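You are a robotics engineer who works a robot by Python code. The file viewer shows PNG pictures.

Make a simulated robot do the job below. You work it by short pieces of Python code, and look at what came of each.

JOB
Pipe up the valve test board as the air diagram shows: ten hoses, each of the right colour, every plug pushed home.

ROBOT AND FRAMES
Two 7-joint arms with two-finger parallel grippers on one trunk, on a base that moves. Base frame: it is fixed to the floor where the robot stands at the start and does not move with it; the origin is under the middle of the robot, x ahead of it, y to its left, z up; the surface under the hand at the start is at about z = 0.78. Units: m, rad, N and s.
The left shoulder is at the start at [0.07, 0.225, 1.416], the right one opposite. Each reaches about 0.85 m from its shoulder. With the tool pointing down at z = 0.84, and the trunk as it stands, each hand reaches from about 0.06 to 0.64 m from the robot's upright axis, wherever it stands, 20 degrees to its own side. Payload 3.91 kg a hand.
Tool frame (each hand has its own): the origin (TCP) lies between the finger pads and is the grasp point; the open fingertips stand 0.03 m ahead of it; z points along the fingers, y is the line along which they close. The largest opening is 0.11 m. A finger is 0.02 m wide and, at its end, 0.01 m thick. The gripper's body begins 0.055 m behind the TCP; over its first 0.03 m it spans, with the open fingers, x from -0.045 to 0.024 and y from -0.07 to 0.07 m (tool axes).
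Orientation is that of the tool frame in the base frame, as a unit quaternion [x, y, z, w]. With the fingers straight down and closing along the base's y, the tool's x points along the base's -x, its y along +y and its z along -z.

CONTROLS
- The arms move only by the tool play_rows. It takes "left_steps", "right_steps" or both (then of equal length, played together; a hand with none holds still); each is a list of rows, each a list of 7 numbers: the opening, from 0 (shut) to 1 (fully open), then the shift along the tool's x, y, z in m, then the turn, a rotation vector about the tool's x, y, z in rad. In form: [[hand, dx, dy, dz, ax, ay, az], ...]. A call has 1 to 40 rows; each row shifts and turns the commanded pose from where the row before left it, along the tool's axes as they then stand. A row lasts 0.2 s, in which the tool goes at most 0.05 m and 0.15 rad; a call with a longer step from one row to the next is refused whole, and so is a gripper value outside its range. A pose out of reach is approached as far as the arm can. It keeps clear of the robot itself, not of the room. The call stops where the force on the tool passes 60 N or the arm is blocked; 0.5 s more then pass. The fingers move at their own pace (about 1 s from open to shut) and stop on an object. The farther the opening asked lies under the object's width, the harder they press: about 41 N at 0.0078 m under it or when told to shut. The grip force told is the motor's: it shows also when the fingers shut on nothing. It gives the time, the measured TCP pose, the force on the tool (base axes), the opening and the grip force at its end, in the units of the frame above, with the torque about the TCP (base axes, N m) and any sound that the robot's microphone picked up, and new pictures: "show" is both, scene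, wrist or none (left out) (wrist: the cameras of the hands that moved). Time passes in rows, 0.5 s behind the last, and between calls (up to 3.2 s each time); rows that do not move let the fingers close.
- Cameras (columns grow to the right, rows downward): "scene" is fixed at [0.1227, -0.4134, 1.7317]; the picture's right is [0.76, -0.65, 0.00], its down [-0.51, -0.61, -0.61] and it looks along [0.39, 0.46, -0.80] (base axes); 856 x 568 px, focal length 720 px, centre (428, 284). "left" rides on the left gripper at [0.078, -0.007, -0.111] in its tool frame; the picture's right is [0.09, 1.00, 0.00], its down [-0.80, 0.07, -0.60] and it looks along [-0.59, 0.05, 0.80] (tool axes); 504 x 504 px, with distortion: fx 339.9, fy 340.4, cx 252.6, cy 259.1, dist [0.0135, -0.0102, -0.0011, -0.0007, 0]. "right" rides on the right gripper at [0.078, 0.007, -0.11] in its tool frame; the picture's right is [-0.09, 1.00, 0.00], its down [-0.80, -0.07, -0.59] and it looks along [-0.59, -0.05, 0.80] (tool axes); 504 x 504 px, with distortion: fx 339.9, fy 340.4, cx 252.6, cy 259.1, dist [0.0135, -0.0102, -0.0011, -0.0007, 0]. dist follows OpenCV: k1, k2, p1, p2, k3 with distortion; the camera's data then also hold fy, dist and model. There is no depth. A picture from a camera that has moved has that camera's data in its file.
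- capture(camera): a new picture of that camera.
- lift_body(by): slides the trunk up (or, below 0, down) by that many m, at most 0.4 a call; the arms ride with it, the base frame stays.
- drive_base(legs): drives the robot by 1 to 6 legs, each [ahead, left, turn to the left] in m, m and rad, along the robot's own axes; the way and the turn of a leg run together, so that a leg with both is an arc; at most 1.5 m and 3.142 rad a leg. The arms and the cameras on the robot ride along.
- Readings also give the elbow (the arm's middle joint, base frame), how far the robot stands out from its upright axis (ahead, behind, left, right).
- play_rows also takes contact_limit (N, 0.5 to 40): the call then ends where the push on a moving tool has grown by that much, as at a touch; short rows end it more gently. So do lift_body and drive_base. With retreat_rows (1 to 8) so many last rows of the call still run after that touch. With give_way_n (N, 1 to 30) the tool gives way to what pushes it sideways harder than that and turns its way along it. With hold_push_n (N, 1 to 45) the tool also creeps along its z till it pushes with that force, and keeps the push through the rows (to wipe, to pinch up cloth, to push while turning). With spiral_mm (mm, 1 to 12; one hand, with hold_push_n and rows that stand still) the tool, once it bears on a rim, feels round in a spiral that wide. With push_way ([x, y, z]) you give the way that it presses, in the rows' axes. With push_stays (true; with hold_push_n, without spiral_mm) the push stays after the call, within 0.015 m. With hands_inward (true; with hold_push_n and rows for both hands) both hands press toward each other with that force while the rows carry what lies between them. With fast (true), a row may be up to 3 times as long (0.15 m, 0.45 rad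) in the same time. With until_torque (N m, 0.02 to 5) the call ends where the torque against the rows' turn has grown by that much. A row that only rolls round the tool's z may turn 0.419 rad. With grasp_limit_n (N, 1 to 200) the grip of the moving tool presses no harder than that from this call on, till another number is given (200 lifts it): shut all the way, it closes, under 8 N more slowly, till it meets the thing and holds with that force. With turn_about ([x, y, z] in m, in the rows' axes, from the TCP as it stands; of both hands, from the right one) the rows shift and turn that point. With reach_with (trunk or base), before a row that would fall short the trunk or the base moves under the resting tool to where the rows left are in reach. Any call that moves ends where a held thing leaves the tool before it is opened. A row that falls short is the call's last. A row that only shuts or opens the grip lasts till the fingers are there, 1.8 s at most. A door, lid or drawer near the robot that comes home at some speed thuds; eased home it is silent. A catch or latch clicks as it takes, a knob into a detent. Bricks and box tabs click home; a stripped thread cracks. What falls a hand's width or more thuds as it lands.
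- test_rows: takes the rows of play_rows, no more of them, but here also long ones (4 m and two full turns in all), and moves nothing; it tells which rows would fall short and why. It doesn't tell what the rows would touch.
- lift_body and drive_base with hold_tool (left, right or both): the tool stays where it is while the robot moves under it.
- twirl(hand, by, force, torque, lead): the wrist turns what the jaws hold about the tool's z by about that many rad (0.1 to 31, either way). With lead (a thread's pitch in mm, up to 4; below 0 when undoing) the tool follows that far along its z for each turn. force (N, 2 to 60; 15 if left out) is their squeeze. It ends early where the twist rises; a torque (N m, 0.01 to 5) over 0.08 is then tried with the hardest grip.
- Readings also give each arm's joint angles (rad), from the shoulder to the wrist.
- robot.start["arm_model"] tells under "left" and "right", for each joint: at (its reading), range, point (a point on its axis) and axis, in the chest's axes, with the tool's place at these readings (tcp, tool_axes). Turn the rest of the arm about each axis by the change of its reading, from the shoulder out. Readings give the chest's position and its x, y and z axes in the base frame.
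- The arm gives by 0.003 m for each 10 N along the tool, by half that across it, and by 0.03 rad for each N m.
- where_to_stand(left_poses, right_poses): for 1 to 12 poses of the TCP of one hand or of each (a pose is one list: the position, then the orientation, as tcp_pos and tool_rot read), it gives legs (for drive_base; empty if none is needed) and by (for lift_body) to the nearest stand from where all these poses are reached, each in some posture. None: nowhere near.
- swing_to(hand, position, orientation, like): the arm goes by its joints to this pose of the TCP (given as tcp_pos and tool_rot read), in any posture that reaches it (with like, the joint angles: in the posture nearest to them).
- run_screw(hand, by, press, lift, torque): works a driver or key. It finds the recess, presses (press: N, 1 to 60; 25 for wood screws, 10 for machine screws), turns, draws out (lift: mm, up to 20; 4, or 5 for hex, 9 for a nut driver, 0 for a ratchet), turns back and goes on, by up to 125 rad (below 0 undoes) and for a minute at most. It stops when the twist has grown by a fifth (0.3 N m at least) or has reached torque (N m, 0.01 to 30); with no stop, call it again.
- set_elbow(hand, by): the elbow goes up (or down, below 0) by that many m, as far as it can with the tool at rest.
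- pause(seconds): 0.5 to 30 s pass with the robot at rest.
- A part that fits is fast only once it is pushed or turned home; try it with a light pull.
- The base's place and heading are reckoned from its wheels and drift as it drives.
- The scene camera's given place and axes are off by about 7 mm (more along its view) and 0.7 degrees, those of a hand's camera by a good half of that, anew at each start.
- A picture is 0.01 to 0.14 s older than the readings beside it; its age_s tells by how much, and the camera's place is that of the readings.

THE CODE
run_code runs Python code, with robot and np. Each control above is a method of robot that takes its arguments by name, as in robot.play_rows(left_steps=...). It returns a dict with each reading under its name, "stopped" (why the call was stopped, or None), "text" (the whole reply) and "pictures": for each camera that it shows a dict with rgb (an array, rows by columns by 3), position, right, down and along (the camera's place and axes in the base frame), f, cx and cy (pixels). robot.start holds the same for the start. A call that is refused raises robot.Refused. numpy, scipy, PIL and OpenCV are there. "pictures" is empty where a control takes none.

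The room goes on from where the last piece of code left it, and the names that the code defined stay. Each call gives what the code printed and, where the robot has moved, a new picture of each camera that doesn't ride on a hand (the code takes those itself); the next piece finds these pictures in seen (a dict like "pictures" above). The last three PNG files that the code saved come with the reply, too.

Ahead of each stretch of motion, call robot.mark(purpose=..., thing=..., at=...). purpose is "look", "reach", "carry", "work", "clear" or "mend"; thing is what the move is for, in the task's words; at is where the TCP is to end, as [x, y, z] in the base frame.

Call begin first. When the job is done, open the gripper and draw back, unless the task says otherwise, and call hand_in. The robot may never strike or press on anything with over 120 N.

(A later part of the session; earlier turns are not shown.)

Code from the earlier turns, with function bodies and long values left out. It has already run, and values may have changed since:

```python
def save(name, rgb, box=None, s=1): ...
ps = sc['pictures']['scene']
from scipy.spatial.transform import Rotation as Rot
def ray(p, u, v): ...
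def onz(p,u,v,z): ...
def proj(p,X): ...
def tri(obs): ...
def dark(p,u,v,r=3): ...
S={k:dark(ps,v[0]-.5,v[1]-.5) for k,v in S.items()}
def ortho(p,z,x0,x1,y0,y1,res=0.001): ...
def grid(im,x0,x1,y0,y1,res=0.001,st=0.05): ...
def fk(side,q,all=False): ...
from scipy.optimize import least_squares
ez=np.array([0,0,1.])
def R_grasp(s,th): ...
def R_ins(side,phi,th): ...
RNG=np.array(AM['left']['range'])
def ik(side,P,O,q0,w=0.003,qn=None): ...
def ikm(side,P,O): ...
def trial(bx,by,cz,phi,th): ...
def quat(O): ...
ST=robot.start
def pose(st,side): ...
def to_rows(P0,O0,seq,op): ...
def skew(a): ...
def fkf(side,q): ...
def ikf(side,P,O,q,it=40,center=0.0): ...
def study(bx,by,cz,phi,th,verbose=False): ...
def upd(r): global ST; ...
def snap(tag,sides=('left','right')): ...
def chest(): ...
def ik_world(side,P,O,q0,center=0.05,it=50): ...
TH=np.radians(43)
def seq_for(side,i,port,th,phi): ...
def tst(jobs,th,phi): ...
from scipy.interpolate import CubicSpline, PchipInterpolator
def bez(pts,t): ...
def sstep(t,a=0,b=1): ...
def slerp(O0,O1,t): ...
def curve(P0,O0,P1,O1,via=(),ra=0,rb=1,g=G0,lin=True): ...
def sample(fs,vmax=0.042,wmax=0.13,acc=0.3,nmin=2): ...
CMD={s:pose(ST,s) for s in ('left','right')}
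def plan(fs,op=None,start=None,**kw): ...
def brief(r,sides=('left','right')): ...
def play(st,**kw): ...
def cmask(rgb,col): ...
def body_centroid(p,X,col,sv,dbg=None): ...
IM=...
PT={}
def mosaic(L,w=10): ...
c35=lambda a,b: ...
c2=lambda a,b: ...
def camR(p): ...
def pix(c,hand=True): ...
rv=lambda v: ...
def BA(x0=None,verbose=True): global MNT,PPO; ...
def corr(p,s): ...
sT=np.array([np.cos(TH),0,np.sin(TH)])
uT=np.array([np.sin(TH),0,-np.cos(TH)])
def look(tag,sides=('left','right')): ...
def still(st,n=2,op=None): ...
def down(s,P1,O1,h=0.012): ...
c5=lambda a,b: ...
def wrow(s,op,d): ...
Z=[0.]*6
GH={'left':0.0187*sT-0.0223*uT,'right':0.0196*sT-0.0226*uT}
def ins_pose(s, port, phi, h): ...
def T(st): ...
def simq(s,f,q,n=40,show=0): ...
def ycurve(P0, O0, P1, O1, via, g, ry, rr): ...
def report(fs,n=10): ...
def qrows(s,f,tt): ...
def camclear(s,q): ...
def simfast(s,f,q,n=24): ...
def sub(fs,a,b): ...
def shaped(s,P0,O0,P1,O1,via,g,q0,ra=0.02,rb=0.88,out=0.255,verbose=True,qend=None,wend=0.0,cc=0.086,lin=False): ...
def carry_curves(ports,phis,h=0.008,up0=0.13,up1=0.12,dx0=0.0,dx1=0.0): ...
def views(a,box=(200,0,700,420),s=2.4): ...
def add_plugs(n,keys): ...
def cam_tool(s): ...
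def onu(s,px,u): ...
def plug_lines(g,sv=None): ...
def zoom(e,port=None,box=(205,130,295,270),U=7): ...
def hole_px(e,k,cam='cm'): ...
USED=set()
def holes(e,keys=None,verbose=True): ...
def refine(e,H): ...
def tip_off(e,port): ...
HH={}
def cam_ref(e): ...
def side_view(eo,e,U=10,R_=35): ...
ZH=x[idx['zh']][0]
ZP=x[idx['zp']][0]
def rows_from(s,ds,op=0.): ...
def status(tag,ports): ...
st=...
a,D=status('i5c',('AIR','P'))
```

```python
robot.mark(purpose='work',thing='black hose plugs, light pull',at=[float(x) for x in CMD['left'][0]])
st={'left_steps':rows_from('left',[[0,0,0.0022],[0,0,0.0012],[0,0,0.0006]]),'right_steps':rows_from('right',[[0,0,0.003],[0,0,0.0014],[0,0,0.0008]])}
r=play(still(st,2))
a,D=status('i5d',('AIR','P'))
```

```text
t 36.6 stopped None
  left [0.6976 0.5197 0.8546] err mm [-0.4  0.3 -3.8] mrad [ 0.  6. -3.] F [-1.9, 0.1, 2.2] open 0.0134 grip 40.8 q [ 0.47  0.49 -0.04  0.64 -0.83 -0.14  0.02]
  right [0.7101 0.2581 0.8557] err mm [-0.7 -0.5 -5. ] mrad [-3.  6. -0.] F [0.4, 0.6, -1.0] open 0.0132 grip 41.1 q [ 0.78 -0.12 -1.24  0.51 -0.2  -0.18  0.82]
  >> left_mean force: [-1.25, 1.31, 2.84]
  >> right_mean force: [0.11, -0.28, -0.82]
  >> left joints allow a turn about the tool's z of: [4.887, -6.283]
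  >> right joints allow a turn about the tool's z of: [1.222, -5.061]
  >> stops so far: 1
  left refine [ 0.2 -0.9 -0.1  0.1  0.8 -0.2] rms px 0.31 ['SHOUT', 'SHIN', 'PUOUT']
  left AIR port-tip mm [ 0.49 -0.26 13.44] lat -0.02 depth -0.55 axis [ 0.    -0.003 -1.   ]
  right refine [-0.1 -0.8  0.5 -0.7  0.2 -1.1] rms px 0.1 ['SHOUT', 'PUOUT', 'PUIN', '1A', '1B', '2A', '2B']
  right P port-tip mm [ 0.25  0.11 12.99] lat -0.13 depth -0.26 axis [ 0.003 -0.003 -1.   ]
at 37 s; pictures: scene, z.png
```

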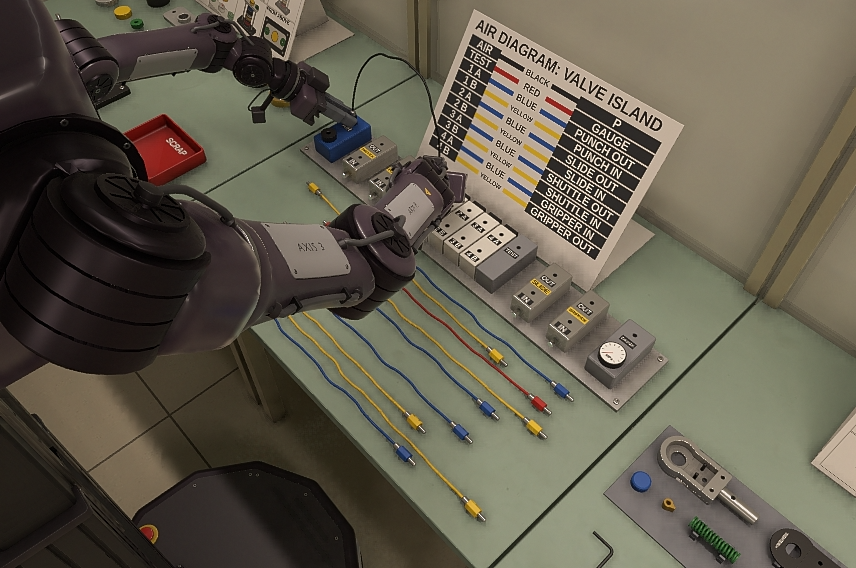

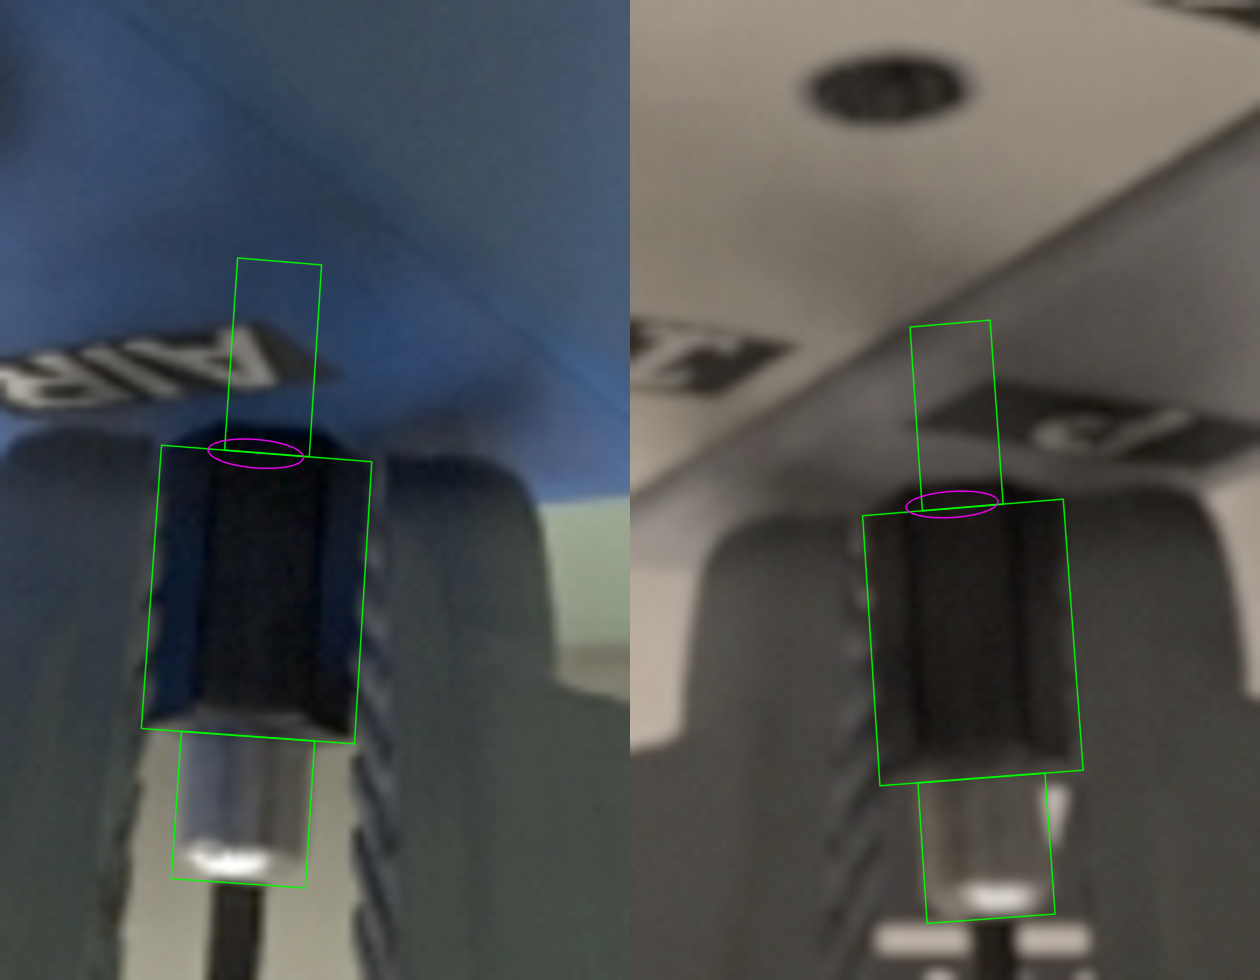

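```python
st={'left_steps':rows_from('left',[[0,0,0.003],[0,0,0.002],[0,0,0.001]]),'right_steps':rows_from('right',[[0,0,0.0018],[0,0,0.001],[0,0,0.0005]])}
r=play(still(st,2))
a,D=status('i5e',('AIR','P'))
```

```text
t 37.8 stopped None
  left [0.6986 0.5193 0.8568] err mm [ 0.6 -0.6 -4.4] mrad [ 4. 12.  4.] F [-3.0, 0.6, -9.6] open 0.0134 grip 40.9 q [ 0.45  0.49 -0.03  0.69 -0.84 -0.16  0.05]
  right [0.7106 0.2591 0.8574] err mm [-0.1  0.5 -1.2] mrad [-6.  9. -1.] F [-0.6, -1.3, -8.6] open 0.0132 grip 40.9 q [ 0.78 -0.11 -1.24  0.54 -0.2  -0.2   0.82]
  >> left_mean force: [-1.48, 0.53, -9.37]
  >> right_mean force: [-0.73, -1.61, -6.93]
  >> left joints allow a turn about the tool's z of: [4.887, -6.283]
  >> right joints allow a turn about the tool's z of: [1.396, -5.061]
  >> stops so far: 1
  left refine [ 0.1 -0.1 -0.3  0.2  0.1 -0.8] rms px 0.1 ['SHOUT', 'SHIN', 'PUOUT']
  left AIR port-tip mm [ 0.45 -0.14 11.7 ] lat 0.04 depth -0.46 axis [-0.012  0.001 -1.   ]
  right refine [ 0.3 -0.5 -0.3 -0.7 -0.2 -1.3] rms px 0.11 ['SHOUT', 'PUOUT', 'PUIN', '1A', '1B', '2A', '2B']
  right P port-tip mm [ 0.42  0.25 12.85] lat -0.14 depth -0.48 axis [-0.005 -0.01  -1.   ]
at 38 s; pictures: scene, z.png
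```

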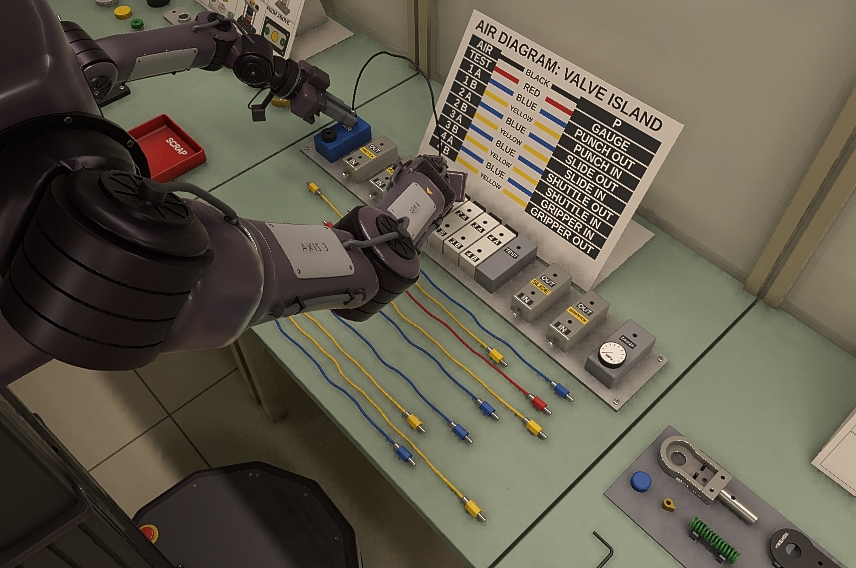

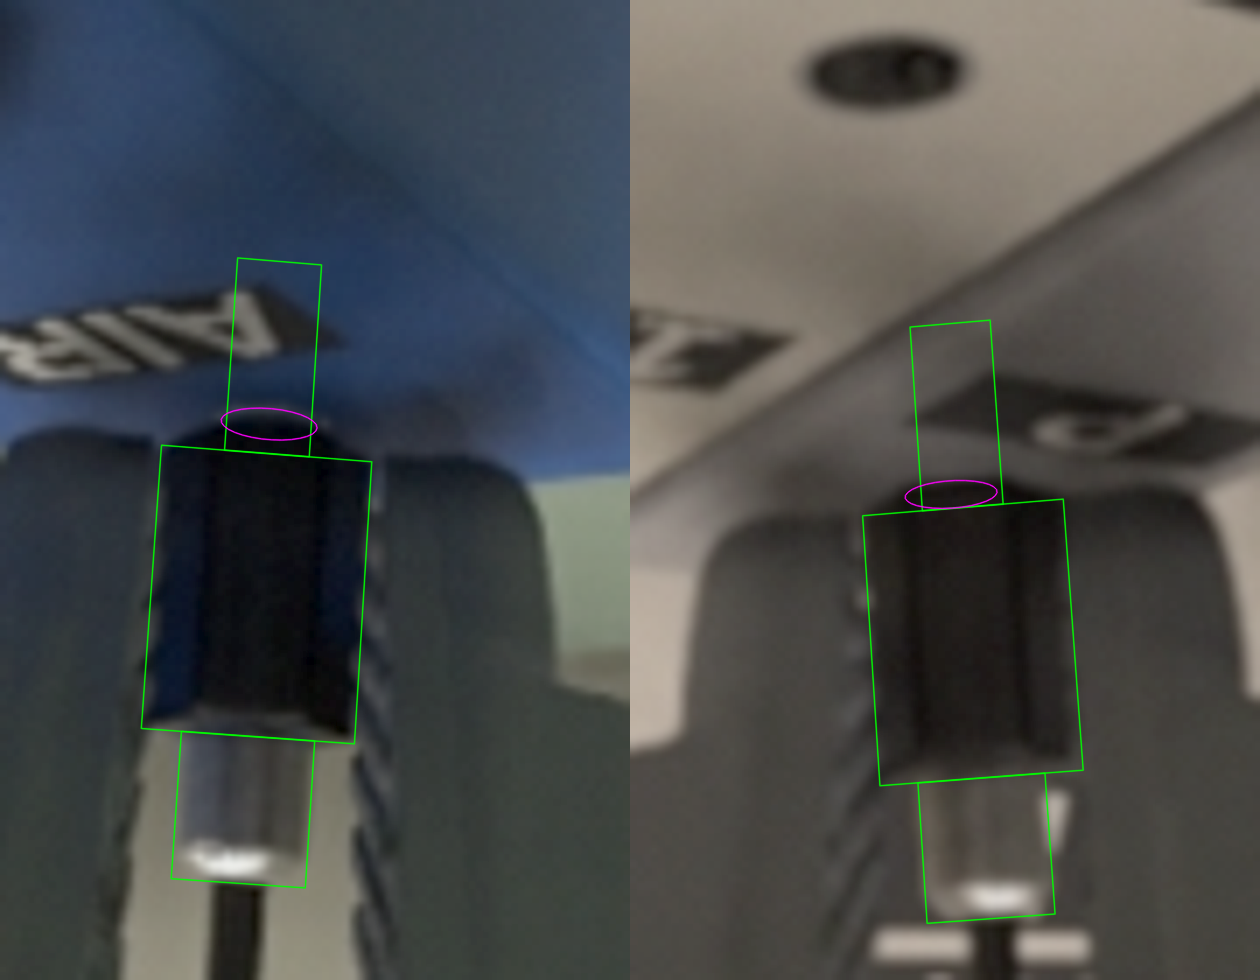

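```python
robot.mark(purpose='work',thing='black hose plugs, push home',at=[float(x) for x in CMD['left'][0]-0.002*ez])
st={'left_steps':rows_from('left',[[0,0,-0.004],[0,0,-0.004],[0,0,-0.003],[0,0,-0.002]]),'right_steps':rows_from('right',[[0,0,-0.003],[0,0,-0.003],[0,0,-0.003],[0,0,-0.0015]])}
r=play(still(st,2))
a,D=status('i5f',('AIR','P'))
```

```text
t 39.1 stopped None
  left [0.6977 0.52   0.8548] err mm [-0.9  1.3 10.4] mrad [ -5. -22.  -5.] F [-6.6, 0.9, 9.2] open 0.0134 grip 40.7 q [ 0.51  0.49 -0.05  0.57 -0.83 -0.11 -0.  ]
  right [0.7104 0.259  0.8569] err mm [-0.   0.5 11. ] mrad [ 13. -16.   2.] F [-5.2, -5.8, 10.5] open 0.0132 grip 41.3 q [ 0.8  -0.16 -1.24  0.43 -0.19 -0.13  0.8 ]
  >> left_mean force: [-6.29, 0.61, 9.05]
  >> right_mean force: [-4.7, -5.4, 9.7]
  >> left joints allow a turn about the tool's z of: [4.887, -6.283]
  >> right joints allow a turn about the tool's z of: [1.047, -5.061]
  >> stops so far: 1
  left refine [ 0.4 -0.1 -0.3  0.5  0.3  3.5] rms px 0.29 ['SHOUT', 'SHIN', 'PUOUT']
  left AIR port-tip mm [ 0.39 -0.45 13.56] lat -0.21 depth -0.56 axis [ 0.009 -0.006 -1.   ]
  right refine [-0.2 -1.1  0.1 -0.7  0.3 -1. ] rms px 0.11 ['SHOUT', 'PUOUT', 'PUIN', '1A', '1B', '2A', '2B']
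  right P port-tip mm [-0.15 -0.25 12.92] lat -0.16 depth 0.27 axis [ 0.011  0.002 -1.   ]
at 39 s; pictures: scene, z.png
```

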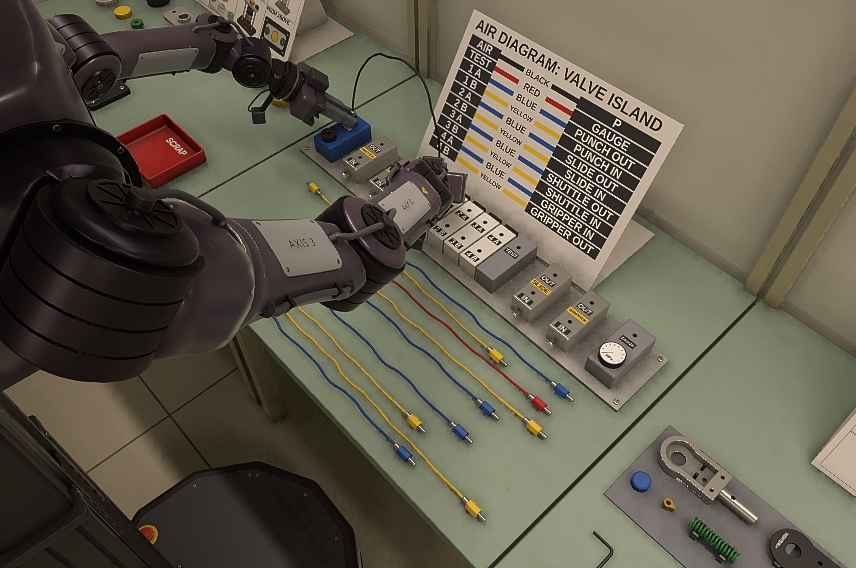

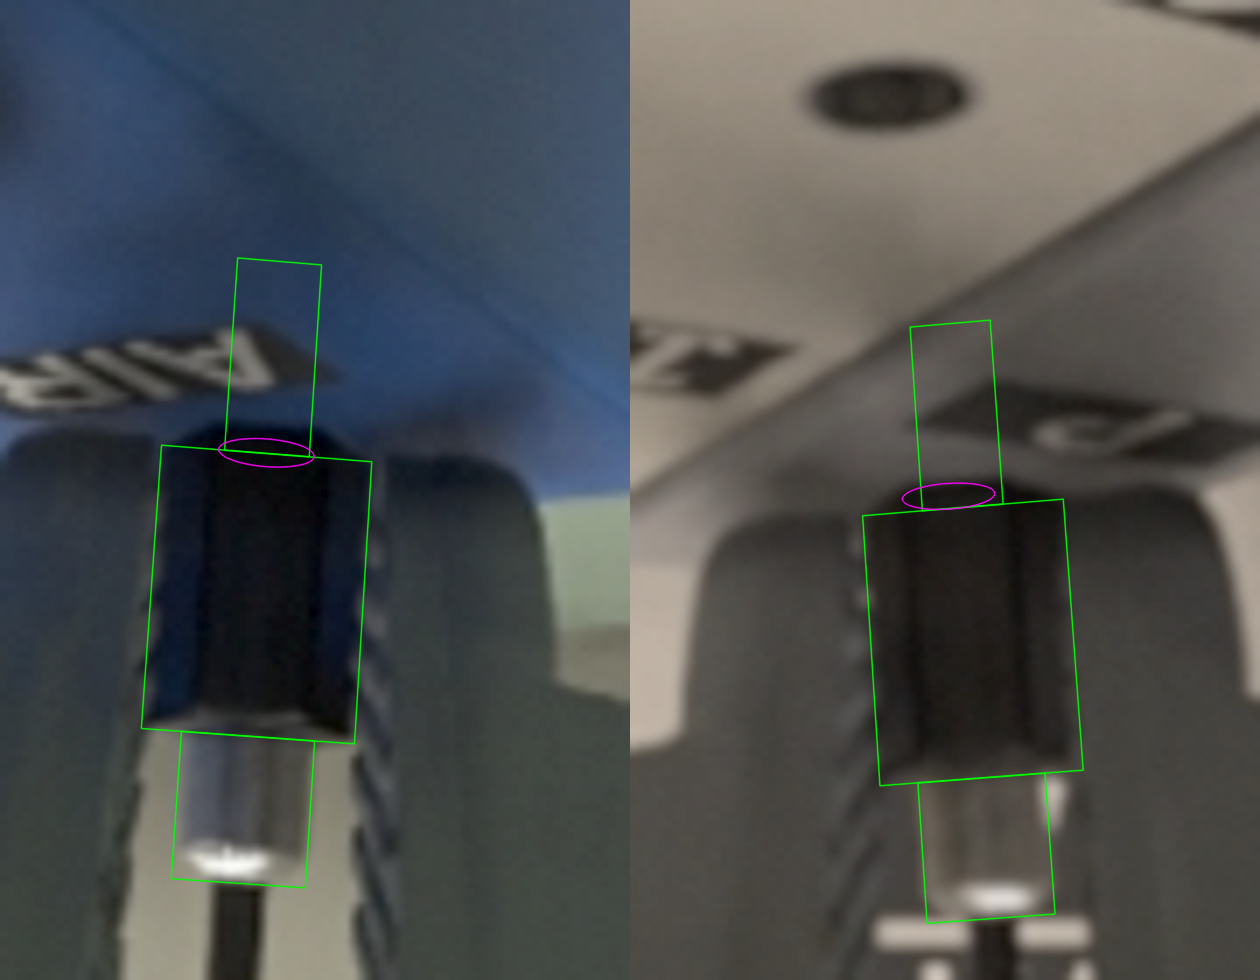

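```python
sp0=corr(ps,'scene'); P0s,O0s=pose(robot.start,'left')
for u,z in(((697,550),0.055),((830,487),0.055),((680,485),0.068),((845,405),0.068),((465,335),0.055),((850,385),0.06),((815,235),0.10),((780,195),0.10),((660,385),0.10),((800,310),0.10)):
    X=onz(sp0,100+u[0]/5-.5,u[1]/5-.5,P0s[2]+z); print(u,(O0s.T@(X-P0s)).round(3))
save('a.png',grid(ortho(sp0,ZH,0.6,0.8,-0.22,0.56,0.0005),0.6,0.8,-0.22,0.56,0.0005,0.02))
save('b.png',grid(ortho(sp0,0.785,0.33,0.64,-0.22,0.5,0.0005),0.33,0.64,-0.22,0.5,0.0005,0.02))
save('c.png',(255*(seen['scene']['rgb']/255.)**0.55),(200,30,400,170),6)
```

```text
(697, 550) [ 0.018 -0.046 -0.055]
(830, 487) [-0.018 -0.046 -0.055]
(680, 485) [ 0.015 -0.038 -0.068]
(845, 405) [-0.031 -0.038 -0.068]
(465, 335) [ 0.018  0.064 -0.055]
(850, 385) [-0.041 -0.022 -0.06 ]
(815, 235) [-0.041 -0.018 -0.1  ]
(780, 195) [-0.044  0.001 -0.1  ]
(660, 385) [ 0.016 -0.044 -0.1  ]
(800, 310) [-0.023 -0.041 -0.1  ]
at 39 s; pictures: a.png, b.png, c.png
```

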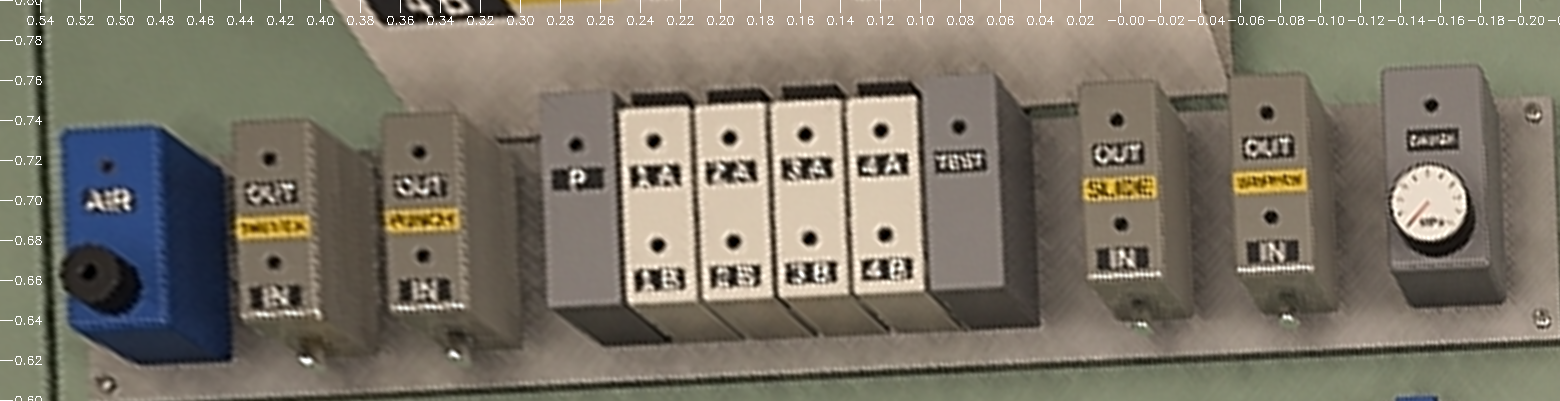

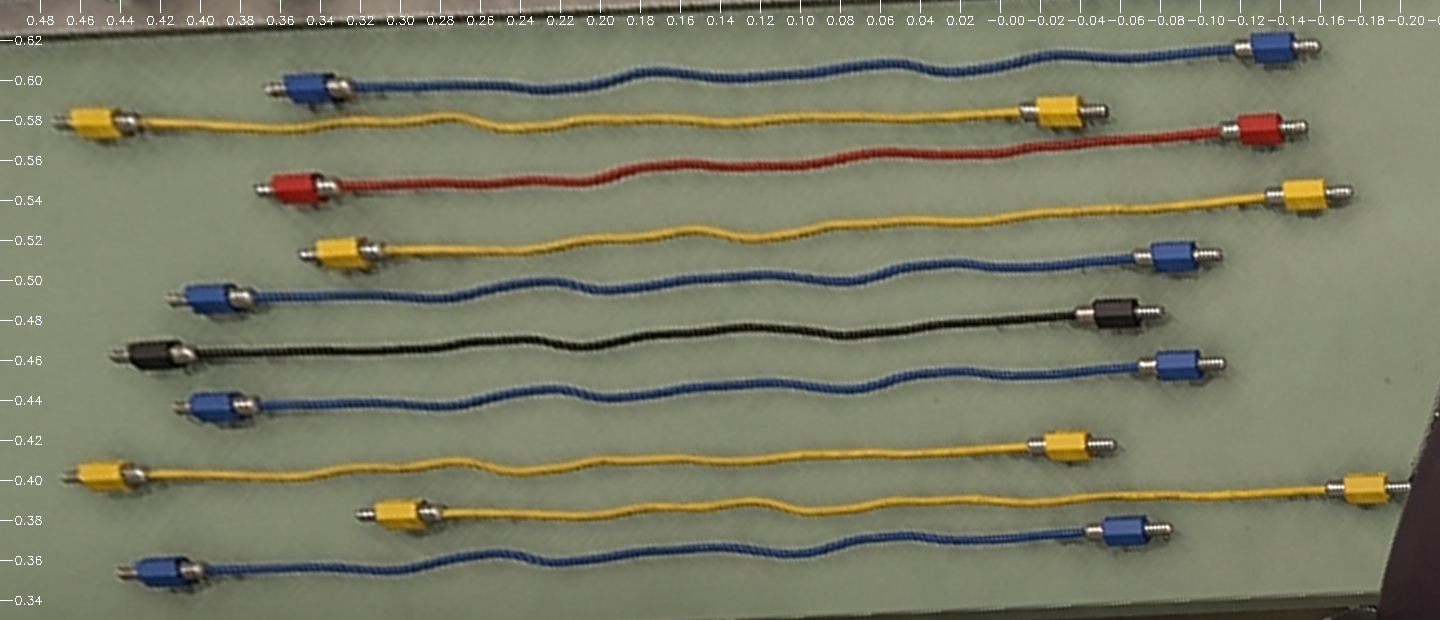

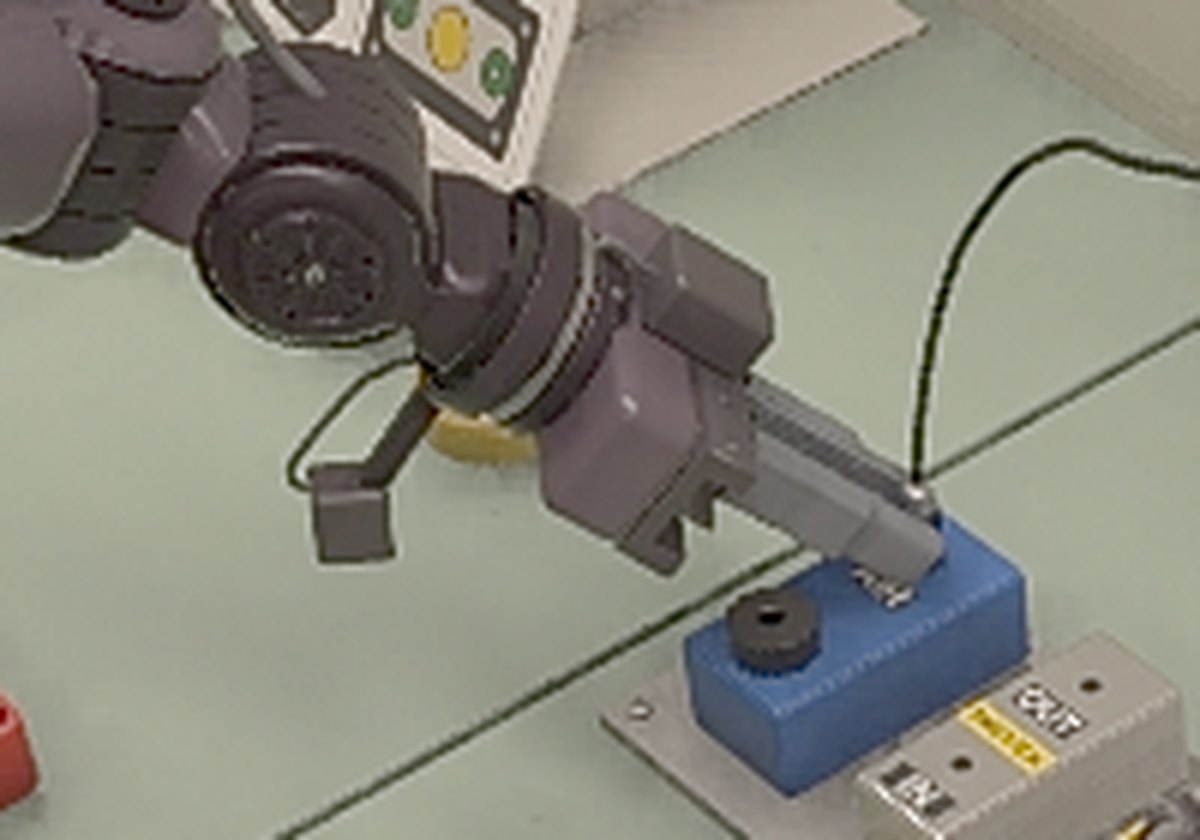

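```python
USED|={'AIR','P'}
for s,d in(('left',[-0.00248,0.0017,-0.02694]),('right',[-0.00047,0.00106,-0.02549])):
    e=IM['h5'+s[0]]; CMD[s]=(e['Pm']+np.array(d),e['Om']); print(CMD[s][0])
_look=look
def look(tag,sides=('left','right'),sync=True):
    keep=dict(CMD); a=_look(tag,sides)
    if not sync: CMD.update(keep)
    return a
GG=0.0190*sT-0.0208*uT     # where the hex centre is to lie in the tool frame at the grasp (z of TCP = ZP+0.0208)
def hose_dir(i,s):
    d=PT['L%d'%i]-PT['R%d'%i]; return d if s=='left' else -d
def grasp_pose(s,X,d,h=0.0,back=0.0):
    O=R_grasp(d,TH); sv=O@sT; return np.r_[X[:2],ZP+h]-back*sv-O@GG,O
def reach_curves(i,start,h=0.022,up=0.09,cc=0.088,back={'left':0,'right':0}):
    fs={}
    for s in('left','right'):
        P0,O0=start[s]; P1,O1=grasp_pose(s,PT[s[0].upper()+str(i)],hose_dir(i,s),h,back[s]); a0=P0+O0@GG; a1=P1+O1@GG
        fs[s]=shaped(s,P0,O0,P1,O1,[a0-0.10*O0[:,2],a1+up*ez],GG,np.array(ST[s+'_joint angles']),ra=0.08,rb=0.97,cc=cc)
    return fs
def release_rows(up=0.006,op=0.215):
    st={s+'_steps':rows_from(s,[[0,0,up]])+[[op]+Z] for s in('left','right')}
    return st,{s:(CMD[s][0]+up*ez,CMD[s][1]) for s in CMD}
def cat(*sts): return {k:sum((list(x[k]) for x in sts),[]) for k in sts[0]}
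st0,start=release_rows()
fs=reach_curves(2,start); report(fs,10)
st=cat(st0,plan(fs,{'left':0.215,'right':0.215},start=start)); print(len(st['left_steps']),T(st))
```

```text
[0.6986 0.5185 0.848 ]
[0.7105 0.2588 0.8482]
left w [ 0.34  0.08 -0.22 -0.86 -0.22 -0.1 ] min j2 0.02 margin 0.01 cam [0.167 0.166 0.166 0.165 0.163 0.162 0.159 0.157] 0.065 err 0.0147 end [ 0.69  0.02 -0.92  0.59 -1.14 -1.58  0.26]
right w [-0.17 -0.01  0.24  0.29  0.03  0.1 ] min j2 -0.14 margin 0.03 cam [0.168 0.166 0.165 0.164 0.163 0.162 0.161 0.16 ] 0.132 err 0.0 end [ 0.96  0.07 -1.73  0.52 -1.34 -0.8   0.58]
0.0 [0.717 0.507 0.836] [0.727 0.273 0.836] 0.234 [-0. -0. -1.] [-0. -0. -1.] wrists 0.42
0.1 [0.697 0.512 0.854] [0.71  0.25  0.854] 0.262 [-0.  0. -1.] [-0. -0. -1.] wrists 0.447
0.2 [0.675 0.505 0.868] [0.69  0.213 0.868] 0.292 [-0.05  0.16 -0.99] [-0.02 -0.12 -0.99] wrists 0.459
0.3 [0.652 0.488 0.877] [0.669 0.166 0.877] 0.323 [-0.09  0.37 -0.93] [-0.03 -0.33 -0.94] wrists 0.456
0.4 [0.629 0.466 0.882] [0.649 0.111 0.882] 0.355 [-0.07  0.44 -0.9 ] [-0.   -0.5  -0.86] wrists 0.468
0.5 [0.607 0.44  0.882] [0.629 0.055 0.882] 0.387 [-0.02  0.37 -0.93] [ 0.03 -0.62 -0.78] wrists 0.502
0.6 [0.587 0.413 0.878] [ 0.611 -0.001  0.877] 0.415 [ 0.03  0.34 -0.94] [ 0.05 -0.73 -0.69] wrists 0.515
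0.7 [0.57  0.388 0.868] [ 0.596 -0.051  0.867] 0.44 [ 0.03  0.52 -0.86] [ 0.05 -0.85 -0.52] wrists 0.458
0.8 [0.557 0.367 0.853] [ 0.584 -0.092  0.853] 0.46 [-0.03  0.84 -0.55] [ 0.06 -0.96 -0.28] wrists 0.328
0.9 [0.548 0.352 0.834] [ 0.576 -0.12   0.833] 0.473 [-0.06  0.99 -0.12] [ 0.06 -1.   -0.06] wrists 0.208
1.0 [0.545 0.347 0.809] [ 0.573 -0.13   0.809] 0.478 [-0.06  1.    0.  ] [ 0.06 -1.    0.  ] wrists 0.182
25 every row is in reach
at 39 s; pictures: scene
```

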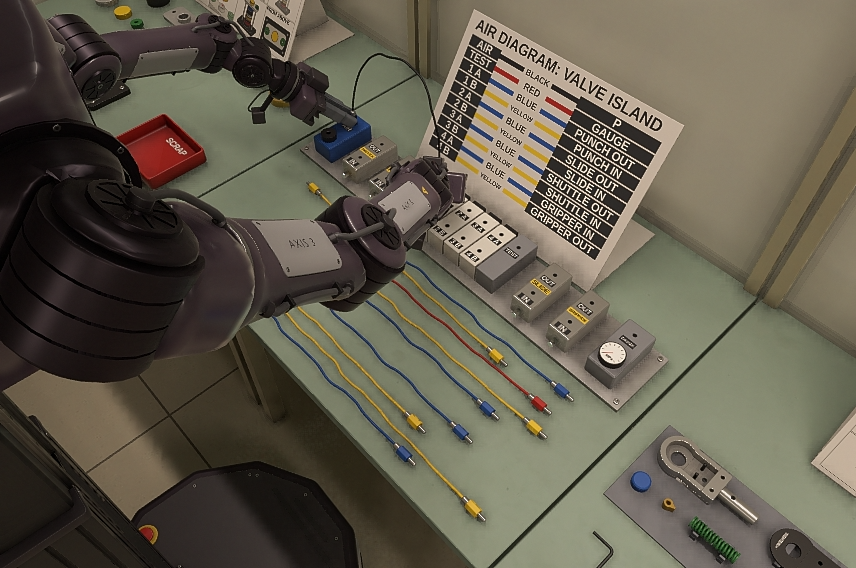

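```python
def manifold(s,P,O,q,steps=60,ds=0.05):
    C,Rc=chest(); P=Rc.T@(P-C); O=Rc.T@O; q,e,mg,pts=ikf(s,P,O,q,50,0.05); out=[(q,e)]
    for sgn in(1,-1):
        qq=q.copy(); prev=None
        for k in range(steps):
            p,o,pts,axs=fkf(s,qq); J=np.vstack([np.cross(axs,p-pts).T,0.3*axs.T]); n=np.linalg.svd(J)[2][-1]
            if prev is None: n=n*sgn*np.sign(n[4])
            elif n@prev<0: n=-n
            prev=n; qq,e,mg,_=ikf(s,P,O,qq+ds*n,4,0)
            if e>0.002 or mg<0.02: break
            out=out+[(qq.copy(),e)] if sgn>0 else [(qq.copy(),e)]+out
    return [o[0] for o in out if o[1]<0.002]
for s in('left','right'):
    P1,O1=grasp_pose(s,PT[s[0].upper()+'2'],hose_dir(2,s),0.022)
    for q in manifold(s,P1,O1,[0.3,0.4,-0.6,1.0,-0.8,-1.2,-0.8])[::6]:
        print(s,q.round(2),'cam %.3f'%camclear(s,q),'mg %.2f'%np.minimum(q-RNG[:,0],RNG[:,1]-q).min(),fkf(s,q)[2][3].round(2))
```

```text
left [ 0.92 -0.27 -1.8   0.09 -1.37 -0.67  0.65] cam 0.141 mg 0.06 [ 0.29  0.13 -0.18]
left [ 0.91 -0.2  -1.61  0.19 -1.37 -0.86  0.63] cam 0.129 mg 0.10 [ 0.29  0.15 -0.18]
left [ 0.89 -0.14 -1.42  0.27 -1.35 -1.06  0.58] cam 0.115 mg 0.11 [ 0.3   0.16 -0.18]
left [ 0.84 -0.08 -1.23  0.35 -1.32 -1.25  0.51] cam 0.101 mg 0.14 [ 0.29  0.18 -0.19]
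left [ 0.77 -0.03 -1.06  0.45 -1.26 -1.43  0.42] cam 0.086 mg 0.20 [ 0.28  0.2  -0.21]
left [ 0.7   0.02 -0.93  0.57 -1.15 -1.57  0.28] cam 0.074 mg 0.31 [ 0.27  0.21 -0.22]
left [ 0.63  0.06 -0.86  0.7  -0.99 -1.65  0.11] cam 0.067 mg 0.36 [ 0.25  0.23 -0.23]
left [ 0.57  0.09 -0.85  0.8  -0.8  -1.69 -0.08] cam 0.065 mg 0.31 [ 0.24  0.24 -0.24]
left [ 0.53  0.12 -0.87  0.87 -0.59 -1.71 -0.27] cam 0.067 mg 0.30 [ 0.23  0.24 -0.25]
left [ 0.51  0.14 -0.91  0.92 -0.36 -1.72 -0.46] cam 0.073 mg 0.29 [ 0.22  0.25 -0.25]
left [ 0.49  0.15 -0.96  0.95 -0.14 -1.72 -0.65] cam 0.081 mg 0.29 [ 0.22  0.25 -0.26]
left [ 0.49  0.15 -1.01  0.95  0.09 -1.72 -0.83] cam 0.091 mg 0.28 [ 0.22  0.25 -0.26]
left [ 0.49  0.14 -1.06  0.93  0.32 -1.72 -1.02] cam 0.102 mg 0.29 [ 0.22  0.25 -0.26]
left [ 0.5   0.11 -1.1   0.89  0.54 -1.71 -1.21] cam 0.112 mg 0.29 [ 0.22  0.24 -0.26]
left [ 0.51  0.07 -1.13  0.81  0.76 -1.7  -1.4 ] cam 0.122 mg 0.31 [ 0.22  0.23 -0.26]
left [ 0.52  0.   -1.13  0.72  0.96 -1.66 -1.59] cam 0.132 mg 0.34 [ 0.22  0.21 -0.25]
left [ 0.53 -0.07 -1.08  0.6   1.13 -1.59 -1.76] cam 0.142 mg 0.33 [ 0.22  0.18 -0.25]
left [ 0.54 -0.16 -0.96  0.48  1.25 -1.46 -1.91] cam 0.152 mg 0.22 [ 0.23  0.16 -0.25]
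left [ 0.56 -0.24 -0.79  0.37  1.31 -1.29 -2.01] cam 0.160 mg 0.15 [ 0.23  0.14 -0.24]
left [ 0.59 -0.31 -0.6   0.29  1.35 -1.11 -2.08] cam 0.167 mg 0.09 [ 0.24  0.12 -0.22]
left [ 0.63 -0.36 -0.39  0.21  1.37 -0.92 -2.13] cam 0.172 mg 0.04 [ 0.24  0.11 -0.21]
right [ 1.04 -0.01 -2.12  0.52 -1.33 -0.44  0.75] cam 0.154 mg 0.13 [ 0.32 -0.21 -0.16]
right [ 1.    0.04 -1.91  0.51 -1.34 -0.64  0.66] cam 0.144 mg 0.12 [ 0.31 -0.22 -0.17]
right [ 0.95  0.08 -1.71  0.52 -1.33 -0.83  0.57] cam 0.132 mg 0.13 [ 0.31 -0.23 -0.17]
right [ 0.9   0.12 -1.51  0.55 -1.31 -1.01  0.48] cam 0.118 mg 0.16 [ 0.3  -0.24 -0.18]
right [ 0.84  0.16 -1.32  0.6  -1.26 -1.19  0.36] cam 0.105 mg 0.21 [ 0.29 -0.25 -0.2 ]
right [ 0.77  0.2  -1.15  0.67 -1.17 -1.34  0.22] cam 0.092 mg 0.29 [ 0.28 -0.27 -0.21]
right [ 0.69  0.23 -1.03  0.76 -1.04 -1.45  0.05] cam 0.083 mg 0.43 [ 0.26 -0.28 -0.22]
right [ 0.62  0.26 -0.96  0.85 -0.86 -1.52 -0.14] cam 0.078 mg 0.49 [ 0.25 -0.29 -0.23]
right [ 0.57  0.28 -0.93  0.92 -0.66 -1.56 -0.33] cam 0.079 mg 0.45 [ 0.23 -0.29 -0.24]
right [ 0.53  0.3  -0.93  0.97 -0.44 -1.58 -0.53] cam 0.084 mg 0.43 [ 0.22 -0.3  -0.24]
right [ 0.5   0.3  -0.95  1.01 -0.22 -1.59 -0.72] cam 0.092 mg 0.42 [ 0.22 -0.3  -0.25]
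right [ 0.49  0.3  -0.97  1.02  0.01 -1.6  -0.91] cam 0.102 mg 0.41 [ 0.21 -0.3  -0.25]
right [ 0.48  0.29 -1.    1.    0.23 -1.59 -1.11] cam 0.112 mg 0.42 [ 0.21 -0.29 -0.25]
right [ 0.48  0.26 -1.02  0.97  0.46 -1.58 -1.3 ] cam 0.123 mg 0.43 [ 0.21 -0.29 -0.26]
right [ 0.48  0.22 -1.03  0.92  0.67 -1.56 -1.5 ] cam 0.134 mg 0.45 [ 0.21 -0.27 -0.26]
right [ 0.48  0.16 -1.02  0.84  0.87 -1.52 -1.69] cam 0.145 mg 0.49 [ 0.21 -0.26 -0.26]
right [ 0.48  0.09 -0.96  0.76  1.05 -1.44 -1.88] cam 0.156 mg 0.42 [ 0.21 -0.24 -0.26]
right [ 0.48  0.01 -0.84  0.67  1.18 -1.33 -2.06] cam 0.165 mg 0.28 [ 0.22 -0.21 -0.26]
right [ 0.48 -0.08 -0.68  0.59  1.27 -1.17 -2.2 ] cam 0.173 mg 0.20 [ 0.22 -0.19 -0.26]
right [ 0.49 -0.15 -0.5   0.55  1.31 -0.99 -2.31] cam 0.179 mg 0.15 [ 0.22 -0.17 -0.25]
right [ 0.51 -0.22 -0.3   0.52  1.34 -0.8  -2.4 ] cam 0.182 mg 0.13 [ 0.22 -0.16 -0.24]
at 39 s; pictures: none, as the robot has not moved
```

```python
def best_posture(s,P,O,qseed,qnear=None,wn=0.15,j5=None):
    sg=1 if s=='left' else -1; best=None
    for q in manifold(s,P,O,qseed):
        mg=np.minimum(q-RNG[:,0],RNG[:,1]-q); el=fkf(s,q)[2][3]
        c=(30*max(0,0.097-camclear(s,q)))**2+(3*np.clip(0.3-mg,0,None)**2).sum()*3+(8*max(0,0.265-sg*el[1]))**2
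        if qnear is not None: c+=wn*((q-qnear)**2).sum()
        if j5 is not None: c+=(q[4]-j5)**2
        if best is None or c<best[0]: best=(c,q)
    return best[1]
def shaped(s,P0,O0,P1,O1,via,g,q0,q1,ra=0.02,rb=0.88,out=0.25,verbose=True,wend=0.5,cc=0.088,lin=False):
    pts=[P0+O0@g]+list(via)+[P1+O1@g]; sg=1 if s=='left' else -1; C,Rc=chest()
    us=np.linspace(0,1,13); Os=[Rc@fkf(s,q0+u*(q1-q0))[1] for u in us]
    e0=Rot.from_matrix(O0@Os[0].T).as_rotvec(); e1=Rot.from_matrix(O1@Os[-1].T).as_rotvec()
    sp=CubicSpline(us,[Rot.from_matrix(rv((1-u)*e0+u*e1)@O@O0.T).as_rotvec() for u,O in zip(us,Os)])
    def mk(w):
        def f(t):
            v=min(1,max(0,(t-ra)/(rb-ra))); u=v*v*(3-2*v)
            if lin=='start': u=v+v*v-v**3
            if lin=='end': u=2*v*v-v**3
            O=rv(6.75*u*(1-u)**2*w[:3]+6.75*u*u*(1-u)*w[3:])@rv(sp(u))@O0
            return bez(pts,t)-O@g,O
        return f
    def res(w):
        Q,E,EL,CC=simfast(s,mk(w),q0); d=np.diff(np.vstack([q0,Q]),axis=0)
        mg=np.minimum(Q-RNG[:,0],RNG[:,1]-Q)
        return np.r_[1.5*d.ravel(),0.3*w,5*np.clip(out-sg*EL[:,3,1],0,None),2*np.clip(0.15-mg,0,None).ravel(),20*np.clip(E-0.002,0,None),30*np.clip(cc-CC,0,None),wend*(Q[-1]-q1)]
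    sol=least_squares(res,np.zeros(6),x_scale=0.2,max_nfev=16,ftol=1e-3)
    f=mk(sol.x); Q,E,EL,CC=simfast(s,f,q0,48)
    if verbose: print(s,'w',sol.x.round(2),'min j2',Q[:,1].min().round(2),'margin',np.minimum(Q-RNG[:,0],RNG[:,1]-Q).min().round(2),'cam',CC.min().round(3),'err',E.max().round(4),'\n   end',Q[-1].round(2),'want',q1.round(2))
    f.q=Q[-1]; return f
def reach_curves(i,start,h=0.022,up=0.09,cc=0.088,back={'left':0,'right':0},ret=0.12):
    fs={}
    for s in('left','right'):
        P0,O0=start[s]; P1,O1=grasp_pose(s,PT[s[0].upper()+str(i)],hose_dir(i,s),h,back[s]); a0=P0+O0@GG; a1=P1+O1@GG
        q1=best_posture(s,P1,O1,[0.3,0.4,-0.9,1.0,0,-1.7,-0.8],j5=0.1)
        fs[s]=shaped(s,P0,O0,P1,O1,[a0-ret*O0[:,2]+0.02*ez,a1+up*ez],GG,np.array(ST[s+'_joint angles']),q1,ra=0.08,rb=0.97,cc=cc)
    return fs
def lowest(fs,n=20):
    # lowest point of camera housing and body along the path, with its place
    pts=np.array([[0.102,0,-0.12],[0.089,0.015,-0.1026],[0.089,-0.015,-0.1026],[0.022,0.05,-0.055],[0.022,-0.05,-0.055],[-0.022,0.05,-0.055],[-0.022,-0.05,-0.055],[-0.045,0,-0.055]])
    for s,f in fs.items():
        W=np.array([f(t)[0]+pts@f(t)[1].T for t in np.linspace(0,1,n+1)]).reshape(-1,3); k=W[:,2].argmin(); B=W[W[:,0]>0.63]
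        print(' ',s,'lowest',W[k].round(3),'over board',B[B[:,2].argmin()].round(3) if len(B) else None)
fs=reach_curves(2,start); report(fs,10); lowest(fs)
st=cat(st0,plan(fs,{'left':0.215,'right':0.215},start=start)); print(len(st['left_steps']),T(st))
```

```text
left w [ 0.25  0.12 -0.13 -0.78 -0.19 -0.09] min j2 0.03 margin 0.01 cam 0.063 err 0.0049 
   end [ 0.67  0.03 -0.9   0.61 -1.11 -1.6   0.23] want [ 0.49  0.15 -1.03  0.95  0.17 -1.72 -0.9 ]
right w [-0.23  0.1  -0.16  0.09 -0.08  0.12] min j2 -0.13 margin 0.1 cam 0.084 err 0.0 
   end [ 0.76  0.2  -1.14  0.68 -1.16 -1.35  0.21] want [ 0.48  0.3  -0.98  1.01  0.11 -1.59 -1.  ]
0.0 [0.717 0.507 0.836] [0.727 0.273 0.836] 0.234 [-0. -0. -1.] [-0. -0. -1.] wrists 0.42
0.1 [0.694 0.514 0.862] [0.707 0.248 0.862] 0.266 [-0.  0. -1.] [-0.   -0.01 -1.  ] wrists 0.45
0.2 [0.67  0.507 0.881] [0.686 0.21  0.881] 0.298 [-0.07  0.16 -0.98] [-0.01 -0.16 -0.99] wrists 0.438
0.3 [0.647 0.492 0.892] [0.665 0.161 0.892] 0.331 [-0.13  0.39 -0.91] [-0.03 -0.44 -0.9 ] wrists 0.395
0.4 [0.624 0.469 0.896] [0.645 0.107 0.896] 0.363 [-0.11  0.51 -0.85] [-0.03 -0.69 -0.72] wrists 0.373
0.5 [0.602 0.443 0.895] [0.626 0.051 0.894] 0.393 [-0.02  0.5  -0.86] [ 0.02 -0.85 -0.53] wrists 0.386
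0.6 [0.583 0.416 0.887] [ 0.609 -0.004  0.886] 0.42 [ 0.06  0.5  -0.86] [ 0.08 -0.93 -0.37] wrists 0.398
0.7 [0.568 0.389 0.874] [ 0.594 -0.053  0.873] 0.444 [ 0.06  0.65 -0.76] [ 0.12 -0.97 -0.23] wrists 0.366
0.8 [0.555 0.367 0.856] [ 0.583 -0.093  0.856] 0.462 [-0.    0.89 -0.47] [ 0.1  -0.99 -0.11] wrists 0.28
0.9 [0.547 0.353 0.834] [ 0.576 -0.12   0.834] 0.474 [-0.05  0.99 -0.1 ] [ 0.07 -1.   -0.02] wrists 0.199
1.0 [0.545 0.347 0.809] [ 0.573 -0.13   0.809] 0.478 [-0.06  1.   -0.  ] [ 0.06 -1.   -0.  ] wrists 0.182
  left lowest [0.55  0.258 0.84 ] over board [0.676 0.589 0.875]
  right lowest [ 0.568 -0.041  0.84 ] over board [0.701 0.185 0.876]
25 every row is in reach
at 39 s; pictures: scene
```

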